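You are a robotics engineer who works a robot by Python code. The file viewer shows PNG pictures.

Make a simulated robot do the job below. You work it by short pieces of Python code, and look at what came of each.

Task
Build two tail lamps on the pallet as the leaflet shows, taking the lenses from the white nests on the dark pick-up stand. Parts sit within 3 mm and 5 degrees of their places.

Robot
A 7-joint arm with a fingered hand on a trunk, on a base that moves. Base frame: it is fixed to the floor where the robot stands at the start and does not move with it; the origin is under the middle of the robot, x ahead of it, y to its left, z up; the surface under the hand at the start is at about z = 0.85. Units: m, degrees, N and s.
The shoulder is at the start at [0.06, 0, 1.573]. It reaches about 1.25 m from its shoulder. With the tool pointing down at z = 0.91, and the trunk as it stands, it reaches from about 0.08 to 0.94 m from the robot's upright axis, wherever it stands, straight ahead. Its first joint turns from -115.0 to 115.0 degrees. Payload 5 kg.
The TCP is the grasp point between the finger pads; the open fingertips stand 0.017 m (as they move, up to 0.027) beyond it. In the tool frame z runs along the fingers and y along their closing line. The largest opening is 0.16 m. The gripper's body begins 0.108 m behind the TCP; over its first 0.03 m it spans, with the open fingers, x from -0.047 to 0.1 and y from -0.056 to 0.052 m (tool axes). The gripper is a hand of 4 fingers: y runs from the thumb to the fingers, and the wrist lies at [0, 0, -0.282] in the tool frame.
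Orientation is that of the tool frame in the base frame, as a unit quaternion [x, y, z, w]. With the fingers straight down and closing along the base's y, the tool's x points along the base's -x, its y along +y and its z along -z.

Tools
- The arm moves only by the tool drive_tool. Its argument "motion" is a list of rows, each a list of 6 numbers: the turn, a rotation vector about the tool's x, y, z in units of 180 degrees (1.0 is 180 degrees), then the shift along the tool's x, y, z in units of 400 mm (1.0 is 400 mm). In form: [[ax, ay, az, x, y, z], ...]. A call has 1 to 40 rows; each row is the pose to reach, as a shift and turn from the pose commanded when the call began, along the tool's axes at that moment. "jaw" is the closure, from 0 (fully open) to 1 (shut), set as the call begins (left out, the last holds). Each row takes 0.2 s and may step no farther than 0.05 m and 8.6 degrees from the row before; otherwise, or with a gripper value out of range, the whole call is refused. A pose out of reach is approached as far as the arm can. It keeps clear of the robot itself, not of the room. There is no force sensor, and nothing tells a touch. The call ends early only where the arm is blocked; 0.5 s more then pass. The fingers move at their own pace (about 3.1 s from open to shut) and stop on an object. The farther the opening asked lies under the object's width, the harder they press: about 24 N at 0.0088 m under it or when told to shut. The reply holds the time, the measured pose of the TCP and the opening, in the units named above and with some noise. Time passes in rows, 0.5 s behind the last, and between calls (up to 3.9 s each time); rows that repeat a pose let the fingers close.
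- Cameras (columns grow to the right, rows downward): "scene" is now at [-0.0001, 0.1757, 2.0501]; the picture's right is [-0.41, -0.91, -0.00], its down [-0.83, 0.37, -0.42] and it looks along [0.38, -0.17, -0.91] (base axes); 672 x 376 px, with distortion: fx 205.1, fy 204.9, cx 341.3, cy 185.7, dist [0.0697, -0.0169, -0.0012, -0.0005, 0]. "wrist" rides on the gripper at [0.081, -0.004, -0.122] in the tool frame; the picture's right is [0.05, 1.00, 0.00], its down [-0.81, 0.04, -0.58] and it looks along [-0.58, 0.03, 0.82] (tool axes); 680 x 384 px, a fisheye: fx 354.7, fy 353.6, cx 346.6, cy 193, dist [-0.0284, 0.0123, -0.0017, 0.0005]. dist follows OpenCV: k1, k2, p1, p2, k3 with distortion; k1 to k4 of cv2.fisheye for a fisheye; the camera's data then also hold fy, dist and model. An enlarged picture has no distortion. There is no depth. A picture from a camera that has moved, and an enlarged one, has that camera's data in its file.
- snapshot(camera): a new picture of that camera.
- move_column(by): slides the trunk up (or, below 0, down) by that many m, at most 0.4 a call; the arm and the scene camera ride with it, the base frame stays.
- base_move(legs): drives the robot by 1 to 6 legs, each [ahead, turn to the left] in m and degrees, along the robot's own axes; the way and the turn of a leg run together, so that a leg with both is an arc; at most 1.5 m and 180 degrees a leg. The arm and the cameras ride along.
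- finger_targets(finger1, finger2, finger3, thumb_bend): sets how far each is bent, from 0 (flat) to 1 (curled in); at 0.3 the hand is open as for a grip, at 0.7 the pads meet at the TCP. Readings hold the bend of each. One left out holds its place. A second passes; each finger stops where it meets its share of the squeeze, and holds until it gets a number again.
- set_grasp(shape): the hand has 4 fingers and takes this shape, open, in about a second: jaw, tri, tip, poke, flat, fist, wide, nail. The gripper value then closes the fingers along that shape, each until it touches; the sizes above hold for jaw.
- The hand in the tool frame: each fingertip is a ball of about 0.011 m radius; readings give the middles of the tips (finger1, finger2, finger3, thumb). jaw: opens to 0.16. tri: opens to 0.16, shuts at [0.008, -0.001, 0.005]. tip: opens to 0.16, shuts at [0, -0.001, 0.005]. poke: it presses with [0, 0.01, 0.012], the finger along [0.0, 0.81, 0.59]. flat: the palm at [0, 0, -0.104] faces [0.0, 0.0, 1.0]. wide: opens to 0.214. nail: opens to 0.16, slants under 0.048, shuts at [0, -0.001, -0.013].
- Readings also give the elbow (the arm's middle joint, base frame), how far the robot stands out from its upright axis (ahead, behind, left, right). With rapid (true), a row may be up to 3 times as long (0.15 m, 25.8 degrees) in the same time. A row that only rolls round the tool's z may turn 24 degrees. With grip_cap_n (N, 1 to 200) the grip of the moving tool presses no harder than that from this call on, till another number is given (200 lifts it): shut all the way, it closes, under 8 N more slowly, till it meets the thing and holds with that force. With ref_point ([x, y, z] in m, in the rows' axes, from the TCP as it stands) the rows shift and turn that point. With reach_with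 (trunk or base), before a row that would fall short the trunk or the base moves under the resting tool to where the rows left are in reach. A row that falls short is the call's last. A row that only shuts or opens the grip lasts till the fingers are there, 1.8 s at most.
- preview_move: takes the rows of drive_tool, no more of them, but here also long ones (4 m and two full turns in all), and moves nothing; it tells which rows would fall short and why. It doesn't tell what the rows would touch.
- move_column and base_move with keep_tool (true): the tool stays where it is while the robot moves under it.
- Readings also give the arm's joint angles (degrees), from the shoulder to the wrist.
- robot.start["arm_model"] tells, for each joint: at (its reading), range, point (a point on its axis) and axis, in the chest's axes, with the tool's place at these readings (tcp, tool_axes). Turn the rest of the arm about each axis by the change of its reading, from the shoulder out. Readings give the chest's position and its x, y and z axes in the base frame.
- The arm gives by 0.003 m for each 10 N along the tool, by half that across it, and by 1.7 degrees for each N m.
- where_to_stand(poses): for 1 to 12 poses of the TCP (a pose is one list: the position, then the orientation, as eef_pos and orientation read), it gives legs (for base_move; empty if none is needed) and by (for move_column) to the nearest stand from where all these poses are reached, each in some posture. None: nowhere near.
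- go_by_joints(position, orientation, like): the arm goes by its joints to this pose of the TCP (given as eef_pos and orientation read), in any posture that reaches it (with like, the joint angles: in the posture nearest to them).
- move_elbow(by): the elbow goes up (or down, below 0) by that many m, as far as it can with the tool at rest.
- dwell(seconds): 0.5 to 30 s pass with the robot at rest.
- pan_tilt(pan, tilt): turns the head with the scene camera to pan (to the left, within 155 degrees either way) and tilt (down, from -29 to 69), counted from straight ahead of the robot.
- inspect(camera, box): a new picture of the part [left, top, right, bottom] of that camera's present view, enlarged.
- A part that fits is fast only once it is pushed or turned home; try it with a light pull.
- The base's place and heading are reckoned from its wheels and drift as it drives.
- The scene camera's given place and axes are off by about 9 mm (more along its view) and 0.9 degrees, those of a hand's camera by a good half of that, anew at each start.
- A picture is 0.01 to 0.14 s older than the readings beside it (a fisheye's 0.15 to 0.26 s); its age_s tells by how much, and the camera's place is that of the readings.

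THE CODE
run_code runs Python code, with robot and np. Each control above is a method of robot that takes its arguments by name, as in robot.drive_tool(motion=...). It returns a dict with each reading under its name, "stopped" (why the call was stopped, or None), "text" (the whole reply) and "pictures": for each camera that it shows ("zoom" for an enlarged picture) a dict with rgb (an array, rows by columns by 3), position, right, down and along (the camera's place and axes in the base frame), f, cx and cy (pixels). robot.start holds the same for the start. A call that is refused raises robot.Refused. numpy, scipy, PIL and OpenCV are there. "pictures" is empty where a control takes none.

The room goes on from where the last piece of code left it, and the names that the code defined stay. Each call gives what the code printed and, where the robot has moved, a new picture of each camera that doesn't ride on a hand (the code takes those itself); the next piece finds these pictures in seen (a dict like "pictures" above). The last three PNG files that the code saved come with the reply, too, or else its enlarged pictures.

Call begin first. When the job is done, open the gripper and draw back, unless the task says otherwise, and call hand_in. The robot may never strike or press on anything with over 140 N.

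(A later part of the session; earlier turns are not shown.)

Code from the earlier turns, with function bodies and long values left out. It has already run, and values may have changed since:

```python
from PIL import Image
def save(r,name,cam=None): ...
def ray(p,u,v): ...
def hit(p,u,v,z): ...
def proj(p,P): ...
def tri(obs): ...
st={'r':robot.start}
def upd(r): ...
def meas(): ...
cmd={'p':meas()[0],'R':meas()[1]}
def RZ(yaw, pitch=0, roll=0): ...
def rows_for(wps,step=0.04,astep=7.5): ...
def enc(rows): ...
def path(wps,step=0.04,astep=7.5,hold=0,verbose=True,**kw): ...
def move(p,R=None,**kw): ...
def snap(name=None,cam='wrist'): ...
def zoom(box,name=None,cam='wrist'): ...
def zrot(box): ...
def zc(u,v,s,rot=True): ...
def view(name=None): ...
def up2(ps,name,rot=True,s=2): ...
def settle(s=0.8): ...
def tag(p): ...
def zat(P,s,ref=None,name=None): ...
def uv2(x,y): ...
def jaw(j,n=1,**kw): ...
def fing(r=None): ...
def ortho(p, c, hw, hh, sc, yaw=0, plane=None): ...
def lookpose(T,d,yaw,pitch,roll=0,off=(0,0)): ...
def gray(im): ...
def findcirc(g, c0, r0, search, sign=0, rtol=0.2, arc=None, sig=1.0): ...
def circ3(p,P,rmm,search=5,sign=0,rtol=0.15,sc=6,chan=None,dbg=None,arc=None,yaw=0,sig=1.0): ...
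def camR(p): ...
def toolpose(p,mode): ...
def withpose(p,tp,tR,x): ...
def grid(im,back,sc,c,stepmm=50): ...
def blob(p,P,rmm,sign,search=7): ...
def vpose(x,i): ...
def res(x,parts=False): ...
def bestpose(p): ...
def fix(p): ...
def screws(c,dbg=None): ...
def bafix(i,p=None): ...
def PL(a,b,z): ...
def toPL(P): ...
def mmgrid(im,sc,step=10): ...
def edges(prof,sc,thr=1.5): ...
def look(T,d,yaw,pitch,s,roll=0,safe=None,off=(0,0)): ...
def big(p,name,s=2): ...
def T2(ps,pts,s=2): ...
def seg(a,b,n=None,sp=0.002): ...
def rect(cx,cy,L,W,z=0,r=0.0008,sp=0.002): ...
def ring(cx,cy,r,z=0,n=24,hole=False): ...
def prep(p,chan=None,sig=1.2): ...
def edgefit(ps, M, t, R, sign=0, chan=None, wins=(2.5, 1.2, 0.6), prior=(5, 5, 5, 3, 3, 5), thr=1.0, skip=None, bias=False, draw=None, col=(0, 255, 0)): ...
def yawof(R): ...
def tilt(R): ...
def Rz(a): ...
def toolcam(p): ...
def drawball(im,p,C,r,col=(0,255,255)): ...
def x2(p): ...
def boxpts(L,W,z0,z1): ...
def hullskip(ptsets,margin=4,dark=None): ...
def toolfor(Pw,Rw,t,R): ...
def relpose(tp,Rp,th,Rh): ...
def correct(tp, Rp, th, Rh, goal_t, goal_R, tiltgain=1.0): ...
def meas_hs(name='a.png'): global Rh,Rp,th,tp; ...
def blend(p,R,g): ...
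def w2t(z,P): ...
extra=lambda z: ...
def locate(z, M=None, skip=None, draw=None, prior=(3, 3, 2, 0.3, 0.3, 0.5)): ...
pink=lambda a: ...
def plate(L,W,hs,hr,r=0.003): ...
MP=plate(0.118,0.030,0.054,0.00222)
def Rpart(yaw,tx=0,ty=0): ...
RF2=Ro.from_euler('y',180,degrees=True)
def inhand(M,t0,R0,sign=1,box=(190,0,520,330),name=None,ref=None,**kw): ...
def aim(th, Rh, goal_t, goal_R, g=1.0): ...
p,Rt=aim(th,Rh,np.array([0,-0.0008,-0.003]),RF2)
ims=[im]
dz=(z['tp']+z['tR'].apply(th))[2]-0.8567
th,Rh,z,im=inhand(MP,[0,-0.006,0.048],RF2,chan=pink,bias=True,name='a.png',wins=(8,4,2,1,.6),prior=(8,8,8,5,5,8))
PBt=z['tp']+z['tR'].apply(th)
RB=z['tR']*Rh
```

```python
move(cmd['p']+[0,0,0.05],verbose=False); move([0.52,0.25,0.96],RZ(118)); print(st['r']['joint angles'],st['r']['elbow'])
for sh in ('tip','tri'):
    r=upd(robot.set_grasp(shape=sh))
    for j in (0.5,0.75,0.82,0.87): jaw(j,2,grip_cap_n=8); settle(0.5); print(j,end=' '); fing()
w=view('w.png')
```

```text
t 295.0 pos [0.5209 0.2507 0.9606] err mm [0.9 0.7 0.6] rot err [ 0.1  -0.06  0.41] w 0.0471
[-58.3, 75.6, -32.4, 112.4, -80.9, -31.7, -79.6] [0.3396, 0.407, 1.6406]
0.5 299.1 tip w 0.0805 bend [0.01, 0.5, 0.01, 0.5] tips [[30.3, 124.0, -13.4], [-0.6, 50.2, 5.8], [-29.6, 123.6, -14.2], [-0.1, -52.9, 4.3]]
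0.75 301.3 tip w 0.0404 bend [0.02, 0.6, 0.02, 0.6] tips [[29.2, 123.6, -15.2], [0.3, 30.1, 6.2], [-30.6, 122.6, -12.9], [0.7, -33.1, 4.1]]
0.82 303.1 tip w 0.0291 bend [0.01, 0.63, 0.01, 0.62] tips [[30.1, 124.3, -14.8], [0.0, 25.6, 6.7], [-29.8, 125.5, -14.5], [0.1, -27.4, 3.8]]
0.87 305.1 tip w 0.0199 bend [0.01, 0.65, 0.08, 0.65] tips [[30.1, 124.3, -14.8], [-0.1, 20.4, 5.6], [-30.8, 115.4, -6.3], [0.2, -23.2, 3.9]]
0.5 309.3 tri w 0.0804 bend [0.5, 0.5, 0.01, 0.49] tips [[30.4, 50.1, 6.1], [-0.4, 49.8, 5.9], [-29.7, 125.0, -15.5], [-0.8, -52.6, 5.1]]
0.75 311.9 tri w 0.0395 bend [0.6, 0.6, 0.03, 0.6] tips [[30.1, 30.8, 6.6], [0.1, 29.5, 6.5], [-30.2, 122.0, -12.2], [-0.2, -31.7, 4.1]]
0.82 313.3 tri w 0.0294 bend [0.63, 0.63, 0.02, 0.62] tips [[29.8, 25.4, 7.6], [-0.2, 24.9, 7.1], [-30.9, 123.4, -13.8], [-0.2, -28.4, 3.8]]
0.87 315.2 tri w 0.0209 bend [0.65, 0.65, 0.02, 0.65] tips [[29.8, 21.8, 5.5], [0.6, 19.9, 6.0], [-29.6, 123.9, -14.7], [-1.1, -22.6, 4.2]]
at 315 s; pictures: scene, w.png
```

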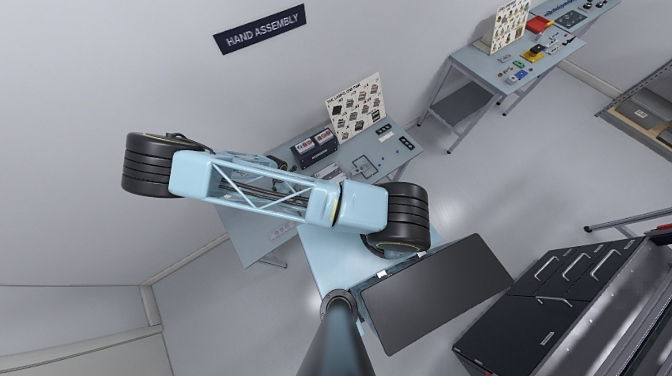

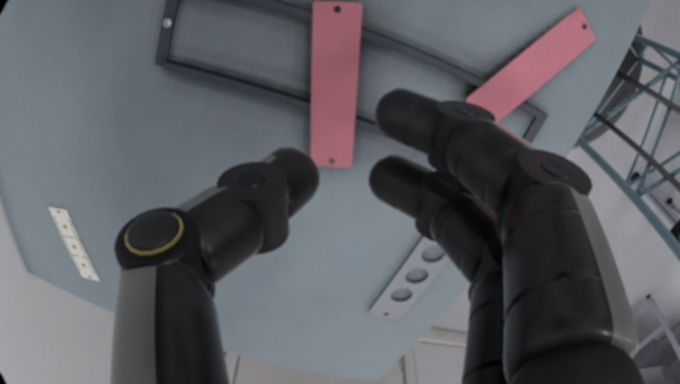

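```python
r=upd(robot.set_grasp(shape='tip')); jaw(0.75,2); settle(0.5); fing()
Rg=RB*RF2.inv(); gt=np.array([0.005,-0.0008,0.0105])
g0=PBt-Rg.apply(gt)
move(g0+[0,0,0.09],Rg,verbose=False); r=upd(robot.move_elbow(by=0.3)); print(r['joint angles'],r['elbow'])
move(g0+[0,0,0.015],Rg,step=0.025); settle()
th,Rh,z,im=inhand(MP,gt+[0,0,0.015],RF2,chan=pink,bias=True,wins=(4,2,1,.6))
p,Rt=aim(th,Rh,gt+[0,0,0.001],RF2); move(p,Rt,step=0.004); settle()
th,Rh,z,im=inhand(MP,gt,RF2,chan=pink,bias=True,wins=(4,2,1,.6))
for k in range(2):
    move(cmd['p']-[0,0,0.0012],verbose=False); settle(0.6)
    th,Rh,z,im=inhand(MP,th,Rh,chan=pink,bias=True,name='a.png'); fing()
```

```text
319.9 tip w 0.0398 bend [0.02, 0.6, 0.01, 0.6] tips [[29.8, 124.4, -14.6], [0.2, 29.7, 6.5], [-30.2, 123.7, -14.4], [0.0, -33.3, 4.1]]
[-26.0, 69.4, -5.6, 127.7, -29.7, -21.3, -111.4] [0.4969, 0.2079, 1.6899]
t 324.5 pos [0.4235 0.1567 0.8826] err mm [-0.1 -0.6  0.8] rot err [0.18 0.23 0.03] w 0.0399
in tool mm [ 5.96 -2.01 25.47] rot [-0.2  0.2 -0.1] {'n': 214, 'inl': 214, 'med': 0.025, 'bias': np.float64(0.05)}
t 326.3 pos [0.4242 0.1575 0.8698] err mm [-0.1  0.1  2. ] rot err [ 0.27 -0.32 -0.11] w 0.0397
in tool mm [ 6.17  0.18 13.31] rot [-0.58  0.17 -0.1 ] {'n': 214, 'inl': 214, 'med': 0.024, 'bias': np.float64(0.03)}
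in tool mm [ 5.98  0.86 13.21] rot [-0.92  0.2   0.1 ] {'n': 214, 'inl': 214, 'med': 0.023, 'bias': np.float64(0.03)}
328.1 tip w 0.0387 bend [0.02, 0.6, 0.01, 0.6] tips [[29.8, 124.4, -14.6], [0.2, 29.7, 6.5], [-30.2, 123.7, -14.4], [-0.1, -31.9, 3.5]]
in tool mm [ 6.07  0.04 12.95] rot [-1.16  0.06  0.02] {'n': 214, 'inl': 213, 'med': 0.023, 'bias': np.float64(0.04)}
329.3 tip w 0.0395 bend [0.02, 0.6, 0.01, 0.6] tips [[29.8, 124.4, -14.6], [0.2, 29.7, 6.5], [-30.2, 123.7, -14.4], [-0.1, -31.9, 3.5]]
at 329 s; pictures: scene, a.png
```

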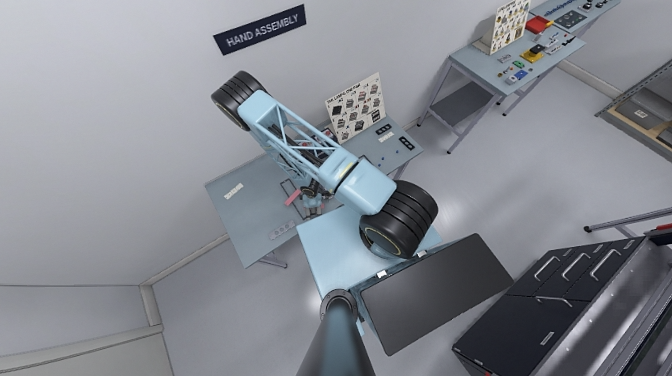

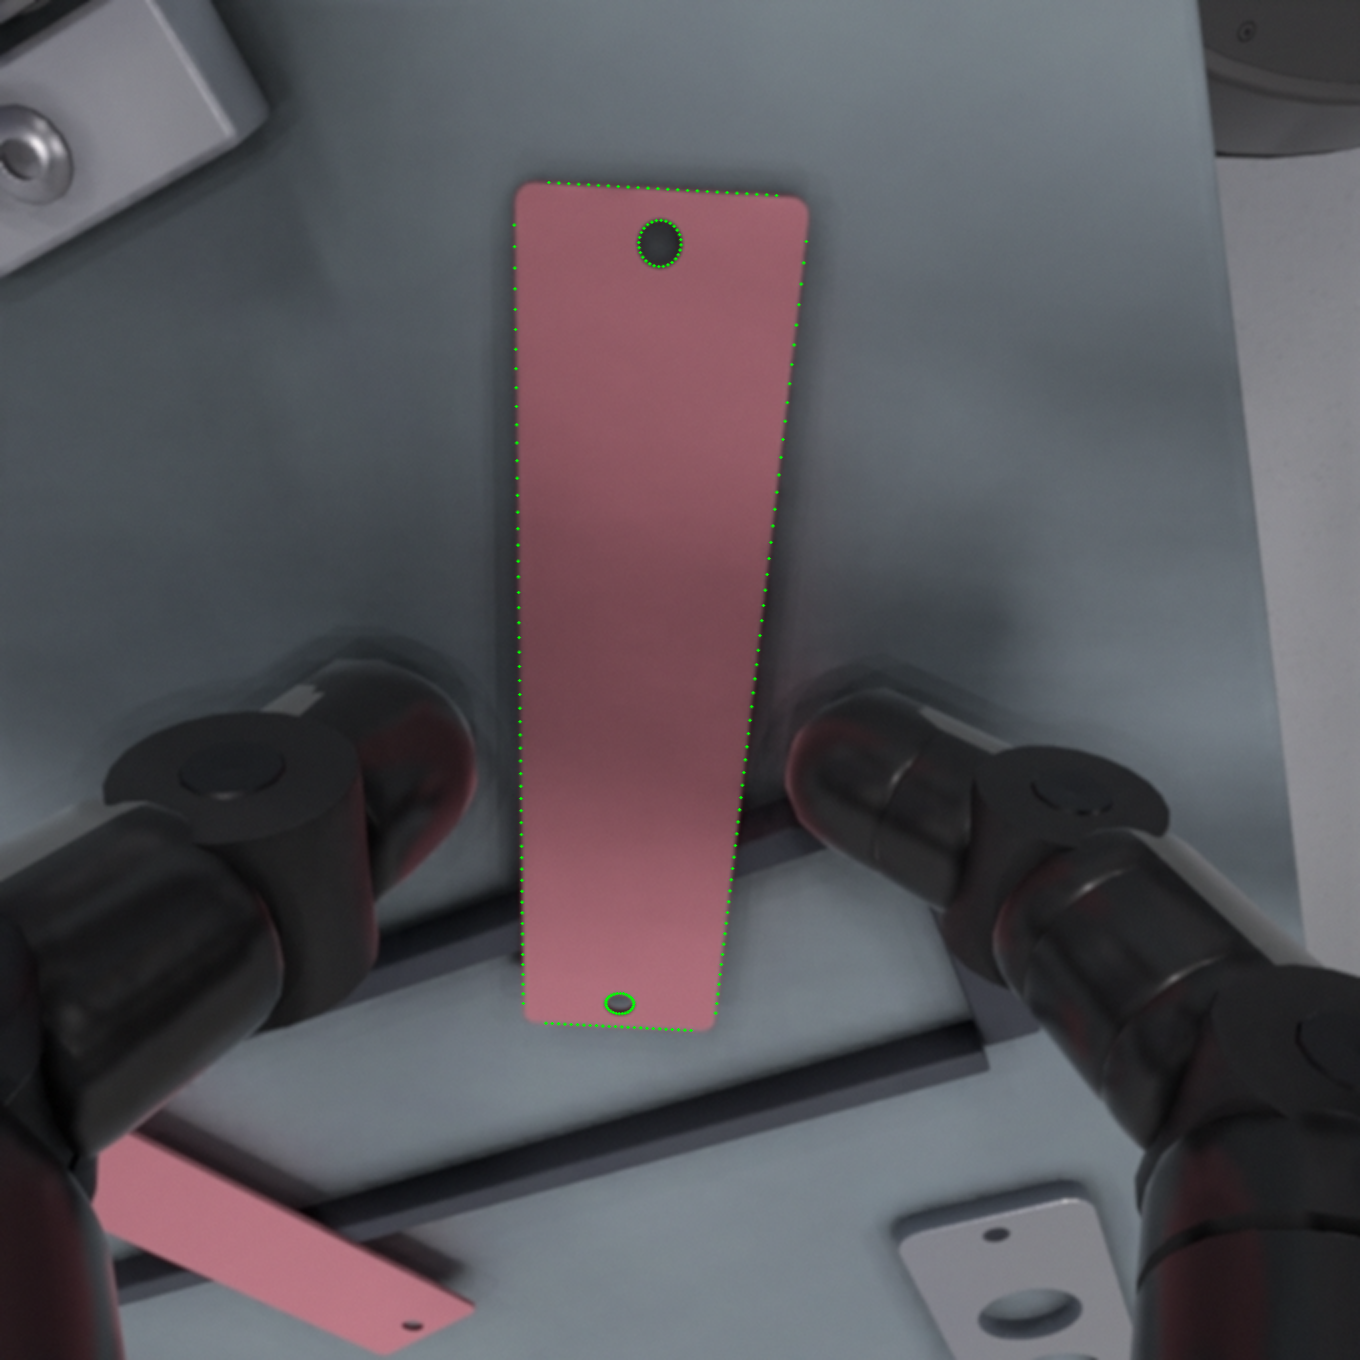

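```python
PBt=z['tp']+z['tR'].apply(th)
move(cmd['p']+[0,0,0.01],step=0.005,verbose=False); move(cmd['p']+[0,0,0.03],verbose=False)
r=upd(robot.set_grasp(shape='nail')); jaw(0.75,2); settle(0.5); fing()
FIT=dict(chan=pink,bias=True,wins=(5,2.5,1.2,.6),prior=(5,5,5,8,8,8))
th,Rh,z,im=inhand(MP,cmd['R'].inv().apply(PBt-cmd['p']),RF2,**FIT)
gt=np.array([0,-0.0015,-0.0068])
p,Rt=aim(th,Rh,gt,RF2); move(p+[0,0,0.012],Rt,step=0.02,verbose=False); move(p,Rt,step=0.004); settle()
th,Rh,z,im=inhand(MP,gt,RF2,**FIT)
r=jaw(1.0,3,grip_cap_n=5); settle(1.0); fing()
th,Rh,z,im=inhand(MP,th,Rh,**FIT)
move(cmd['p']+[0,0,0.008],step=0.003,verbose=False); settle(0.6)
for k in range(4):
    fing(); th,Rh,z,im=inhand(MP,th,Rh,name='a.png',**FIT)
    if k<3: settle(5)
```

```text
335.8 nail w 0.0388 bend [0.03, 0.65, 0.01, 0.5] tips [[29.9, 120.8, -11.7], [0.2, 29.8, -11.1], [-29.9, 125.5, -15.0], [0.3, -32.8, -14.2]]
in tool mm [ 8.77 -1.84 48.06] rot [-0.21  0.18 -0.11] {'n': 214, 'inl': 210, 'med': 0.028, 'bias': np.float64(0.07)}
t 337.8 pos [0.422  0.1543 0.8501] err mm [0.6 0.4 0.1] rot err [ 0.01 -0.27 -0.22] w 0.039
in tool mm [ 0.16 -0.75 -6.18] rot [-0.18 -0.29 -0.11] {'n': 214, 'inl': 214, 'med': 0.021, 'bias': np.float64(0.03)}
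341.5 nail w 0.018 bend [0.23, 0.72, 0.2, 0.55] tips [[30.1, 100.3, 1.8], [0.0, 17.0, -12.1], [-30.3, 102.6, 0.5], [0.3, -23.0, -15.4]]
in tool mm [ 0.04 -2.13 -3.86] rot [ 0.38 -0.09  0.26] {'n': 189, 'inl': 187, 'med': 0.023, 'bias': np.float64(0.02)}
342.9 nail w 0.0144 bend [0.23, 0.72, 0.22, 0.56] tips [[30.1, 100.3, 1.8], [-0.3, 16.2, -11.2], [-29.6, 100.8, 2.0], [-0.6, -21.8, -13.7]]
in tool mm [ 0.1  -1.38 -2.84] rot [ 0.19 -0.24  0.23] {'n': 187, 'inl': 186, 'med': 0.024, 'bias': np.float64(0.04)}
347.9 nail w 0.0 bend [0.06, 0.76, 0.06, 0.85] tips [[29.5, 120.0, -11.1], [-0.3, 6.5, -11.7], [-30.2, 119.1, -10.5], [-0.2, -12.8, -13.9]]
in tool mm [-0.12  1.83 -1.67] rot [ 1.45  0.74 -4.63] {'n': 80, 'inl': 63, 'med': 0.046, 'bias': np.float64(0.08)}
352.9 nail w 0.0 bend [0.23, 0.76, 0.23, 0.85] tips [[30.1, 99.7, 1.3], [-0.3, 6.0, -13.1], [-30.2, 99.9, 1.8], [-0.2, -12.8, -13.9]]
in tool mm [ 0.66  0.44 -4.04] rot [ 1.19  1.82 -6.45] {'n': 79, 'inl': 63, 'med': 0.065, 'bias': np.float64(0.1)}
357.9 nail w 0.0 bend [0.23, 0.76, 0.23, 0.85] tips [[30.1, 99.7, 1.3], [-0.3, 6.0, -13.1], [-30.2, 99.9, 1.8], [-0.2, -12.8, -13.9]]
in tool mm [ 0.44  0.42 -3.42] rot [ 1.16  1.41 -6.45] {'n': 80, 'inl': 63, 'med': 0.065, 'bias': np.float64(0.08)}
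at 358 s; pictures: scene, a.png
```

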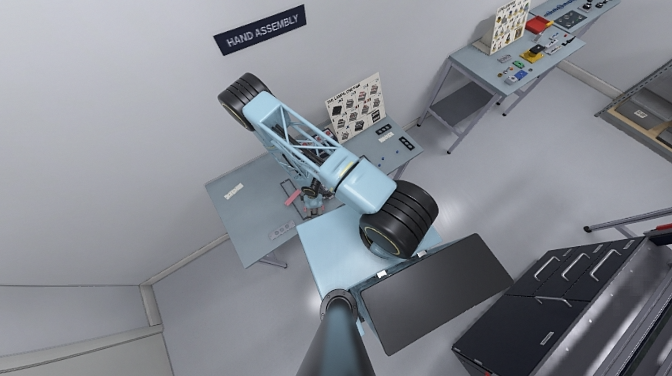

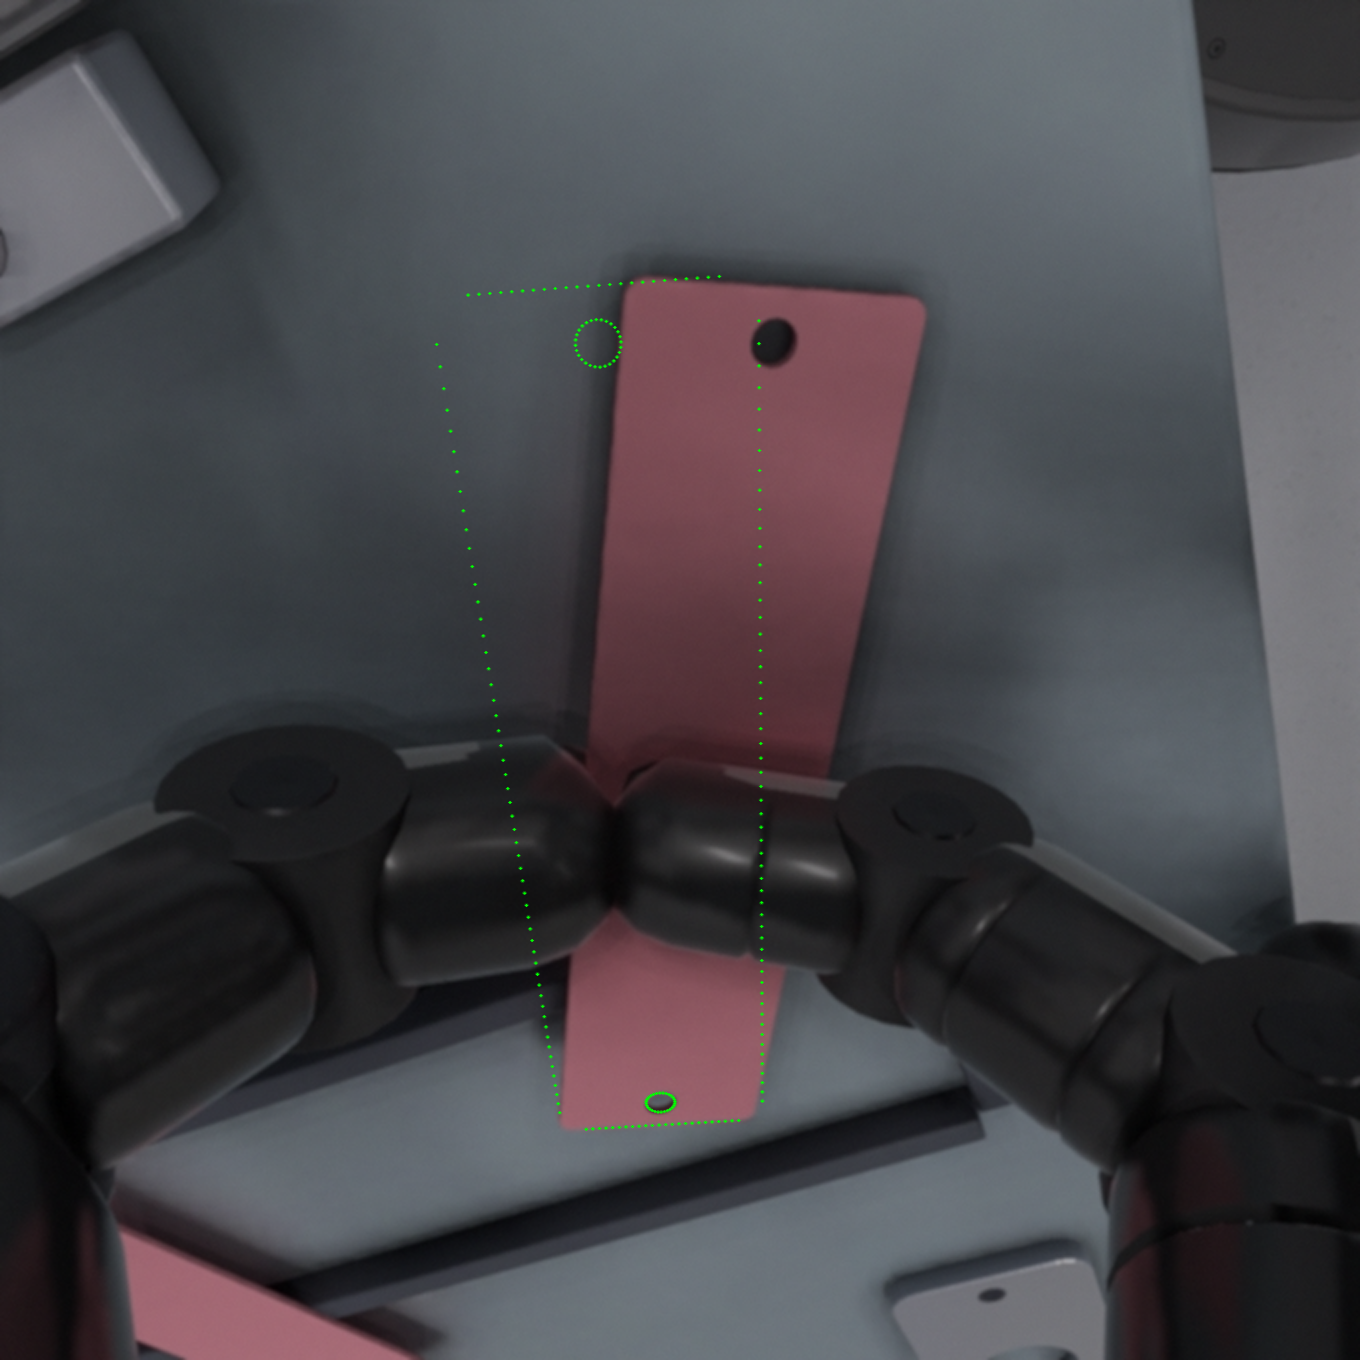

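```python
move(cmd['p']-[0,0,0.003],step=0.003,verbose=False); jaw(0.72,2,grip_cap_n=5); settle(0.5); fing()
move(cmd['p']+[0,0,0.01],step=0.005,verbose=False); move(cmd['p']+[0,0,0.015],verbose=False); settle()
th,Rh,z,im=inhand(MP,[0,0.008,0.023],RF2,chan=pink,bias=True,name='a.png',wins=(10,6,3,1.5,.6),prior=(8,8,8,5,5,8))
PBt=z['tp']+z['tR'].apply(th); RB=z['tR']*Rh; print(PBt,yawof(RB),tilt(RB))
```

```text
360.4 nail w 0.043 bend [0.04, 0.63, 0.02, 0.5] tips [[29.8, 119.7, -10.8], [0.0, 32.9, -11.8], [-30.4, 123.8, -15.1], [-0.4, -34.5, -13.3]]
in tool mm [ 2.    7.37 23.68] rot [-0.16 -0.53  2.33] {'n': 214, 'inl': 214, 'med': 0.022, 'bias': np.float64(0.05)}
[0.4137 0.1563 0.8563] 71.33719280773593 [5.0571 2.9257]
at 363 s; pictures: scene, a.png
```

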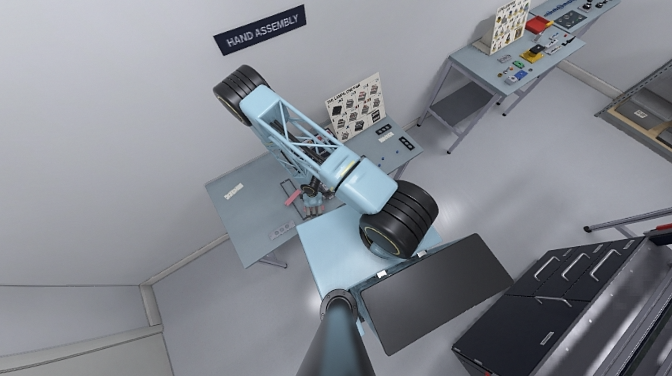

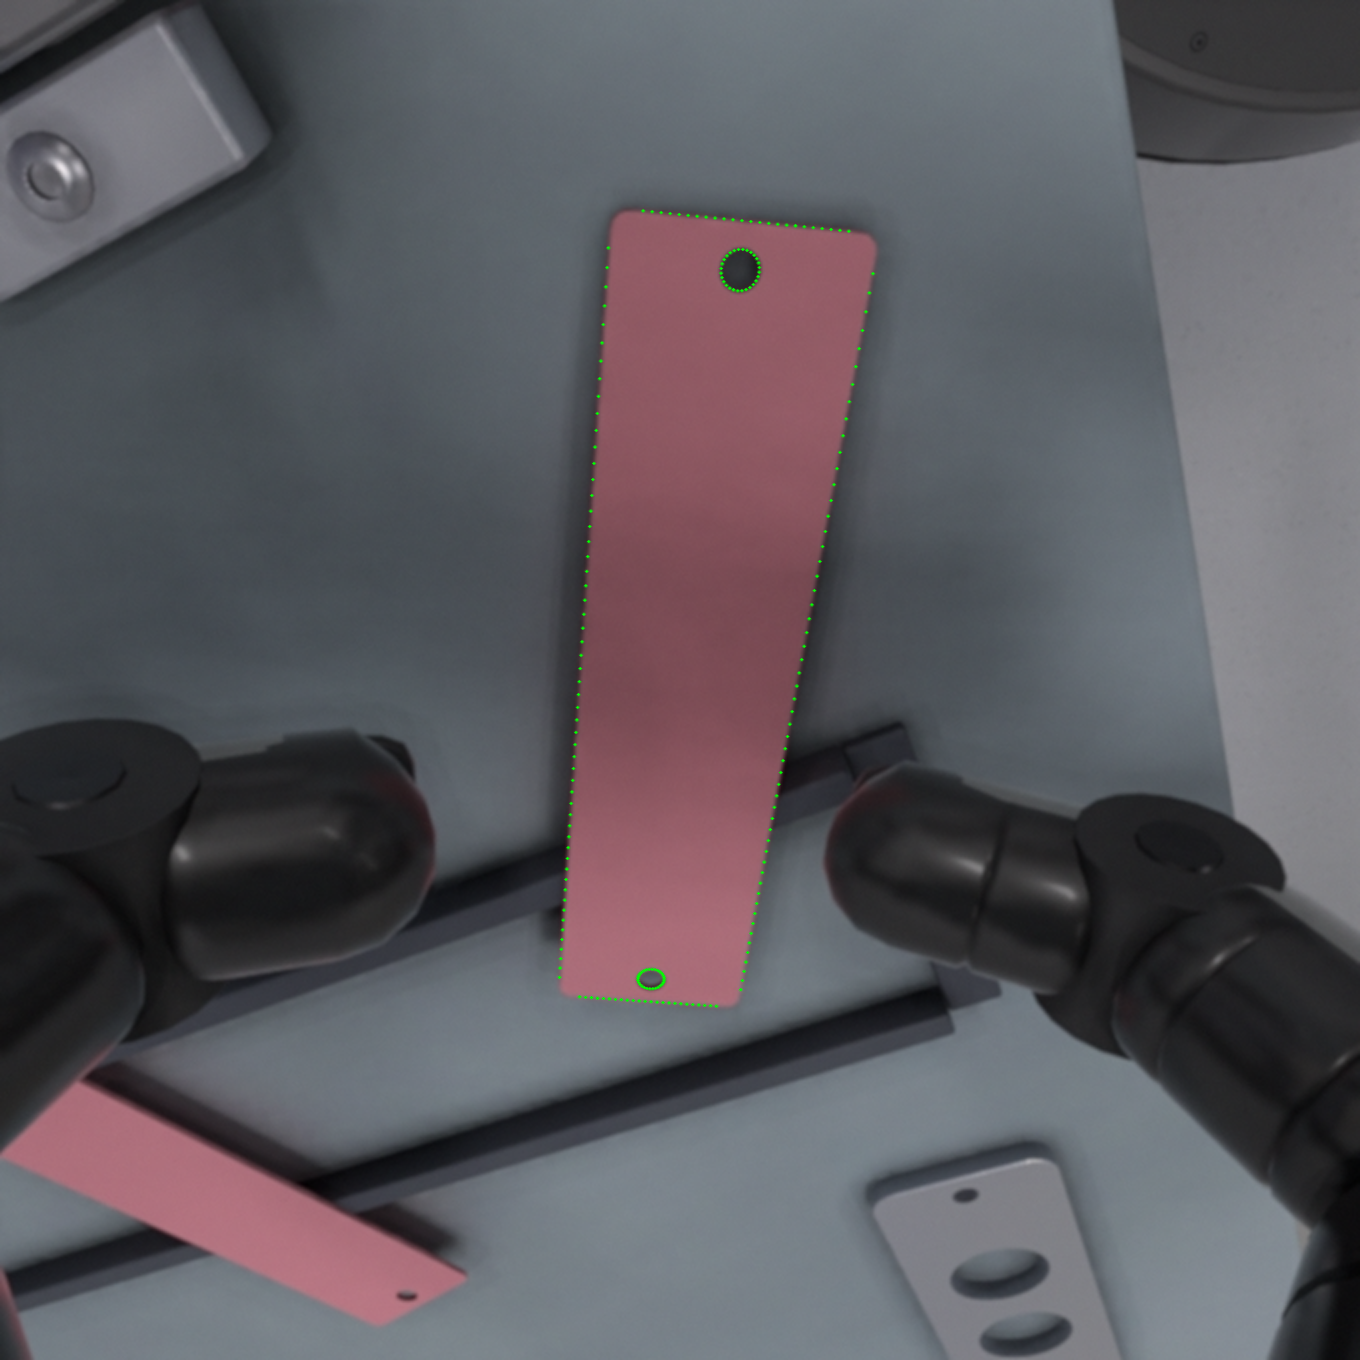

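```python
jaw(0.75,2); settle(0.5)
gt=np.array([0,-0.0012,-0.0066])
p,Rt=aim(th,Rh,gt,RF2); move(p+[0,0,0.012],Rt,step=0.02,verbose=False); move(p,Rt,step=0.004); settle()
th,Rh,z,im=inhand(MP,gt,RF2,**FIT)
for w_ in (30,24,19):
    r=jaw(1-w_/160,3,grip_cap_n=1.0); settle(1.0); fing()
    th,Rh,z,im=inhand(MP,th,Rh,**FIT)
move(cmd['p']+[0,0,0.007],step=0.002,verbose=False); settle(0.6)
for k in range(3):
    fing(); th,Rh,z,im=inhand(MP,th,Rh,name='a.png',**FIT)
    if k<2: settle(3)
```

```text
t 366.1 pos [0.4115 0.1572 0.8496] err mm [-0.5  0.1 -0.5] rot err [ 0.29  0.06 -0.01] w 0.0398
in tool mm [-0.22 -2.15 -6.32] rot [0.18 0.07 0.05] {'n': 214, 'inl': 214, 'med': 0.022, 'bias': np.float64(0.03)}
373.4 nail w 0.0342 bend [0.06, 0.66, 0.05, 0.52] tips [[30.2, 118.1, -8.7], [-0.2, 26.7, -12.7], [-30.4, 121.4, -11.5], [0.2, -28.9, -15.3]]
in tool mm [-0.2  -2.11 -6.35] rot [0.21 0.06 0.05] {'n': 214, 'inl': 211, 'med': 0.022, 'bias': np.float64(0.03)}
380.4 nail w 0.0342 bend [0.06, 0.66, 0.05, 0.52] tips [[30.2, 118.1, -8.7], [-0.2, 26.7, -12.7], [-30.4, 121.4, -11.5], [0.2, -28.9, -15.3]]
in tool mm [-0.2  -2.11 -6.36] rot [0.28 0.06 0.05] {'n': 214, 'inl': 211, 'med': 0.023, 'bias': np.float64(0.03)}
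388.3 nail w 0.0342 bend [0.06, 0.66, 0.05, 0.52] tips [[30.2, 118.1, -8.7], [-0.2, 26.7, -12.7], [-30.4, 121.4, -11.5], [0.2, -28.9, -15.3]]
in tool mm [-0.2  -2.11 -6.36] rot [0.2  0.07 0.05] {'n': 214, 'inl': 211, 'med': 0.025, 'bias': np.float64(0.03)}
391.2 nail w 0.0201 bend [0.04, 0.71, 0.03, 0.55] tips [[29.8, 121.1, -12.0], [-0.9, 19.5, -10.3], [-29.9, 123.0, -14.1], [-0.2, -23.7, -14.4]]
in tool mm [ 2.65 -2.09 -7.53] rot [16.09 -0.12  0.08] {'n': 141, 'inl': 109, 'med': 0.036, 'bias': np.float64(-0.36)}
394.2 nail w 0.0202 bend [0.02, 0.7, 0.02, 0.56] tips [[29.5, 122.9, -12.5], [0.1, 20.9, -12.5], [-29.4, 123.0, -12.3], [0.7, -23.2, -14.4]]
in tool mm [ 0.78 -2.58  0.36] rot [0.27 0.07 0.05] {'n': 197, 'inl': 193, 'med': 0.018, 'bias': np.float64(0.03)}
397.2 nail w 0.0202 bend [0.02, 0.7, 0.02, 0.56] tips [[29.5, 122.9, -12.5], [0.1, 20.9, -12.5], [-29.4, 123.0, -12.3], [0.7, -23.2, -14.4]]
in tool mm [ 0.79 -2.58  0.34] rot [0.22 0.08 0.05] {'n': 196, 'inl': 194, 'med': 0.02, 'bias': np.float64(0.03)}
at 397 s; pictures: scene, a.png
```

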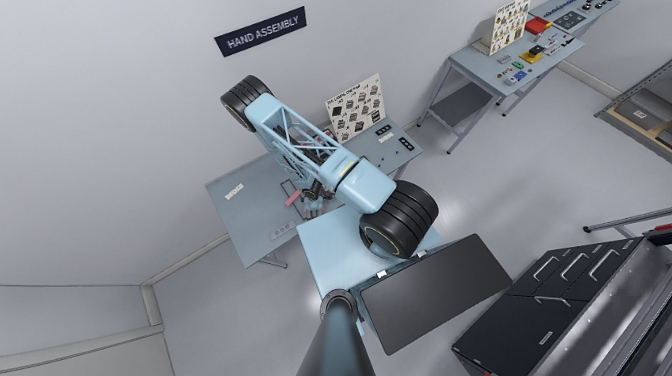

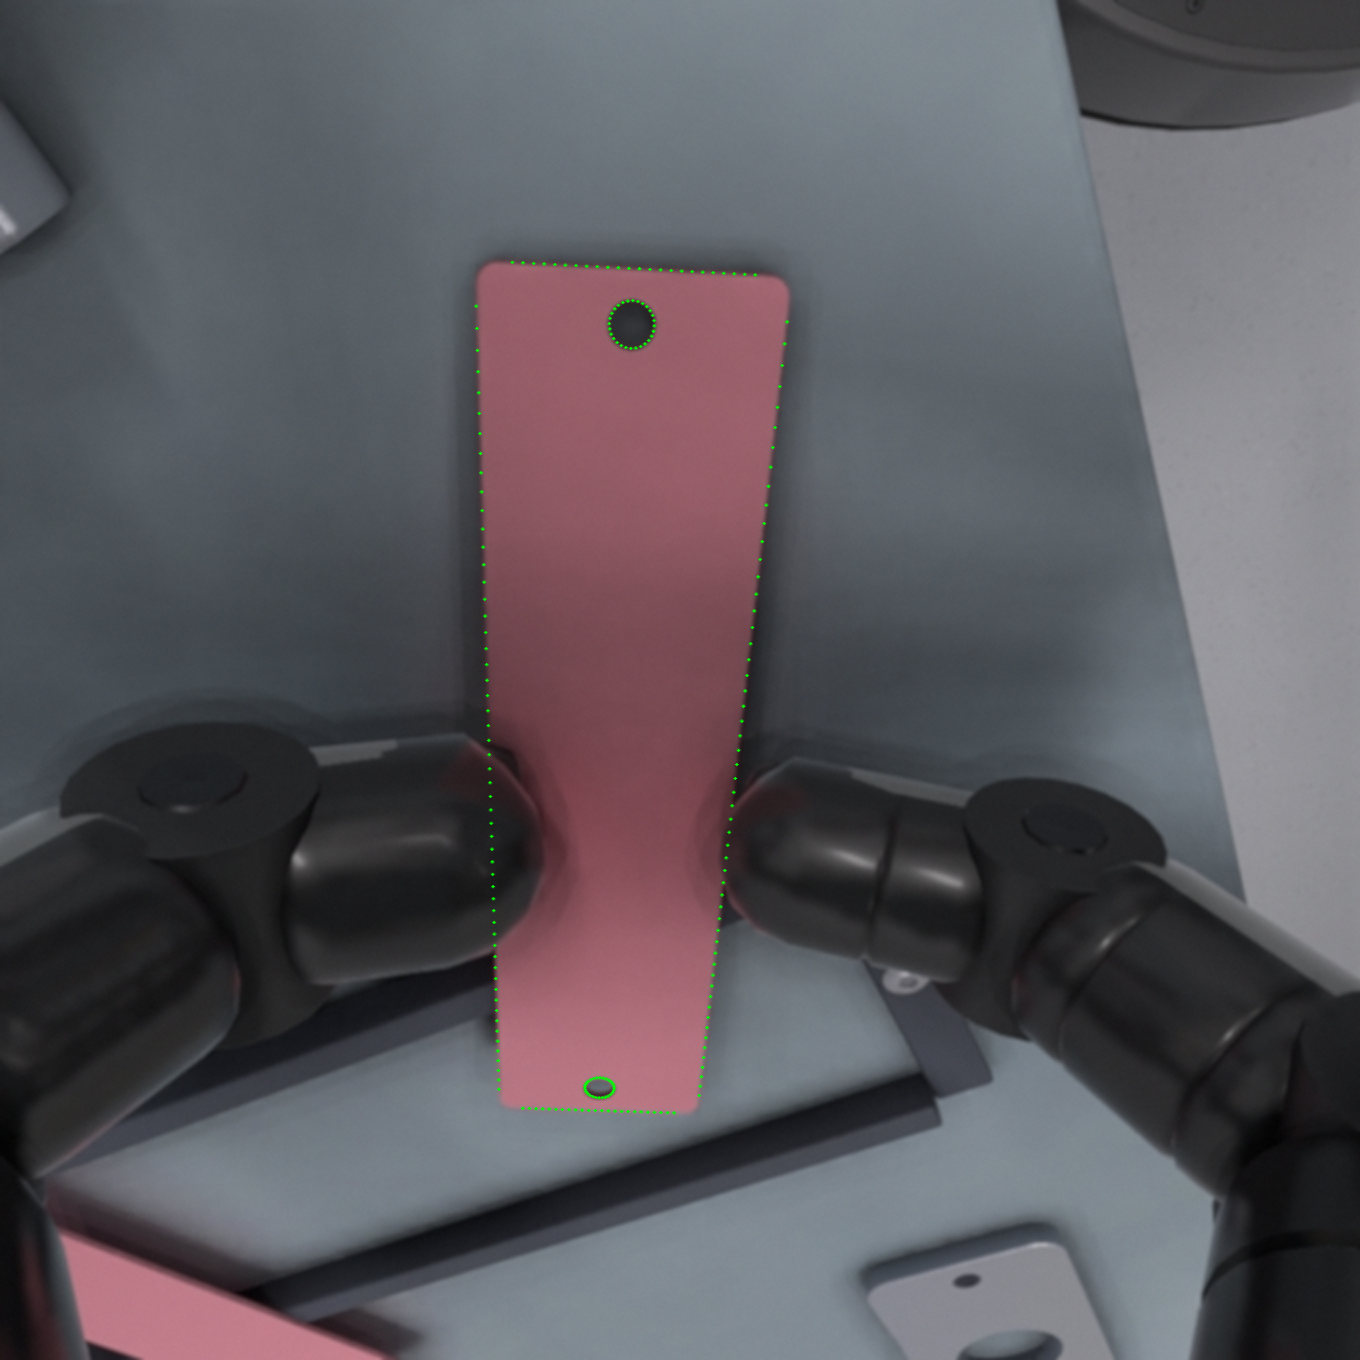

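```python
jaw(0.75,2,grip_cap_n=5); settle(0.5)
gt=np.array([0,-0.0012,-0.0048])
p,Rt=aim(th,Rh,gt,RF2); move(p,Rt,step=0.003); settle()
th,Rh,z,im=inhand(MP,gt,RF2,**FIT)
for w_ in (29,24,19):
    r=jaw(1-w_/160,3,grip_cap_n=1.2); settle(1.0); fing()
    th,Rh,z,im=inhand(MP,th,Rh,name='a.png',**FIT)
```

```text
t 399.7 pos [0.413  0.1569 0.8516] err mm [ 0.   0.5 -0.2] rot err [ 0.2  -0.21  0.04] w 0.0378
in tool mm [-0.25  0.4  -4.91] rot [-0.22  0.    0.1 ] {'n': 214, 'inl': 214, 'med': 0.023, 'bias': np.float64(0.03)}
403.4 nail w 0.0301 bend [0.02, 0.68, 0.02, 0.53] tips [[29.7, 123.9, -14.2], [-0.6, 25.2, -12.5], [-30.5, 124.8, -15.3], [0.0, -27.6, -13.7]]
in tool mm [-0.22  0.38 -4.87] rot [-0.25 -0.01  0.1 ] {'n': 214, 'inl': 214, 'med': 0.021, 'bias': np.float64(0.03)}
405.6 nail w 0.0247 bend [0.01, 0.7, 0.01, 0.54] tips [[29.9, 125.6, -15.5], [0.1, 22.8, -12.7], [-29.9, 124.1, -14.8], [-0.2, -24.8, -13.7]]
in tool mm [-0.13 -0.75 -4.86] rot [-0.2   0.04  0.44] {'n': 204, 'inl': 200, 'med': 0.027, 'bias': np.float64(0.03)}
407.4 nail w 0.0236 bend [0.03, 0.7, 0.03, 0.55] tips [[30.1, 122.6, -12.2], [-0.4, 21.9, -12.4], [-29.8, 121.2, -11.7], [-0.2, -24.8, -13.7]]
in tool mm [-0.15 -0.62 -4.52] rot [-0.25  0.03  0.44] {'n': 202, 'inl': 196, 'med': 0.021, 'bias': np.float64(0.03)}
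at 407 s; pictures: scene, a.png
```

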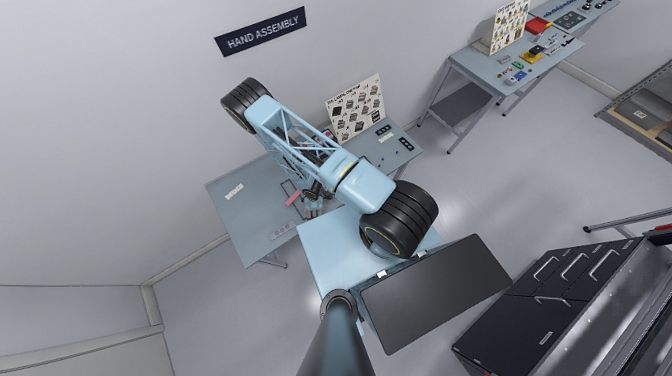

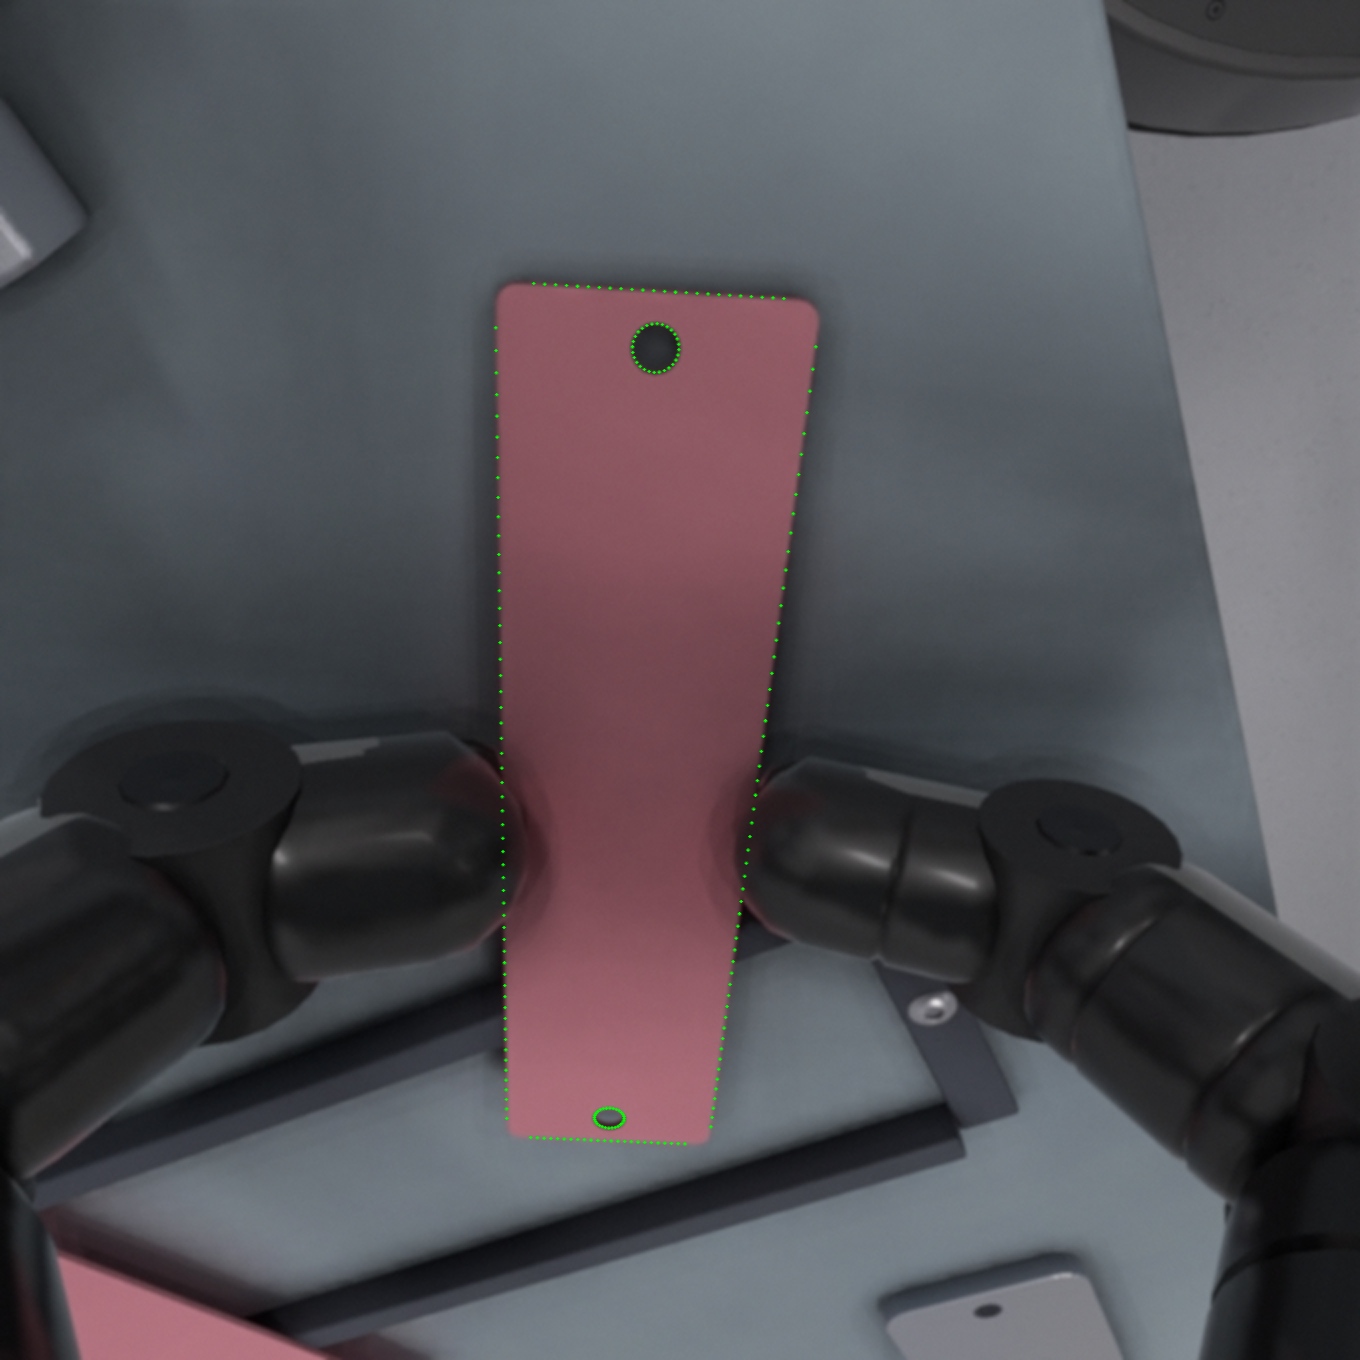

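```python
r=jaw(1-15/160,3,grip_cap_n=1.2); settle(1.0); fing(); th,Rh,z,im=inhand(MP,th,Rh,**FIT)
for k in range(3):
    move(cmd['p']+[0,0,0.002],verbose=False); settle(0.6); fing(); th,Rh,z,im=inhand(MP,th,Rh,**FIT)
for k in range(3):
    settle(4); fing(); th,Rh,z,im=inhand(MP,th,Rh,name='a.png',**FIT)
```

```text
409.2 nail w 0.0244 bend [0.03, 0.7, 0.03, 0.55] tips [[30.1, 122.6, -12.2], [-0.4, 21.9, -12.4], [-29.8, 121.2, -11.7], [-0.2, -24.8, -13.7]]
in tool mm [-0.15 -0.61 -4.5 ] rot [-0.25  0.01  0.44] {'n': 201, 'inl': 196, 'med': 0.021, 'bias': np.float64(0.03)}
410.8 nail w 0.0201 bend [0.06, 0.71, 0.05, 0.56] tips [[30.4, 120.0, -11.0], [0.0, 19.4, -12.4], [-30.2, 118.7, -10.3], [0.4, -23.5, -13.3]]
in tool mm [ 0.2  -0.75 -2.6 ] rot [-0.2   0.03  0.  ] {'n': 197, 'inl': 195, 'med': 0.025, 'bias': np.float64(0.03)}
411.8 nail w 0.0201 bend [0.06, 0.71, 0.05, 0.56] tips [[30.4, 120.0, -11.0], [0.0, 19.4, -12.4], [-30.2, 118.7, -10.3], [0.4, -23.5, -13.3]]
in tool mm [ 0.2  -0.78 -2.54] rot [-0.36 -0.07  0.01] {'n': 197, 'inl': 193, 'med': 0.023, 'bias': np.float64(0.04)}
412.9 nail w 0.0201 bend [0.06, 0.71, 0.05, 0.56] tips [[30.4, 120.0, -11.0], [0.0, 19.4, -12.4], [-30.2, 118.7, -10.3], [0.4, -23.5, -13.3]]
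in tool mm [ 0.22 -0.79 -2.54] rot [-0.37 -0.1   0.  ] {'n': 198, 'inl': 193, 'med': 0.021, 'bias': np.float64(0.04)}
416.9 nail w 0.0201 bend [0.06, 0.71, 0.05, 0.56] tips [[30.4, 120.0, -11.0], [0.0, 19.4, -12.4], [-30.2, 118.7, -10.3], [0.4, -23.5, -13.3]]
in tool mm [ 0.22 -0.78 -2.54] rot [-0.39 -0.09  0.  ] {'n': 197, 'inl': 193, 'med': 0.022, 'bias': np.float64(0.04)}
420.9 nail w 0.0201 bend [0.06, 0.71, 0.05, 0.56] tips [[30.4, 120.0, -11.0], [0.0, 19.4, -12.4], [-30.2, 118.7, -10.3], [0.4, -23.5, -13.3]]
in tool mm [ 0.22 -0.79 -2.56] rot [-0.47 -0.08  0.  ] {'n': 197, 'inl': 193, 'med': 0.022, 'bias': np.float64(0.04)}
424.9 nail w 0.0201 bend [0.06, 0.71, 0.05, 0.56] tips [[30.4, 120.0, -11.0], [0.0, 19.4, -12.4], [-30.2, 118.7, -10.3], [0.4, -23.5, -13.3]]
in tool mm [ 0.22 -0.78 -2.54] rot [-0.36 -0.09  0.  ] {'n': 197, 'inl': 193, 'med': 0.023, 'bias': np.float64(0.04)}
at 425 s; pictures: scene, a.png
```

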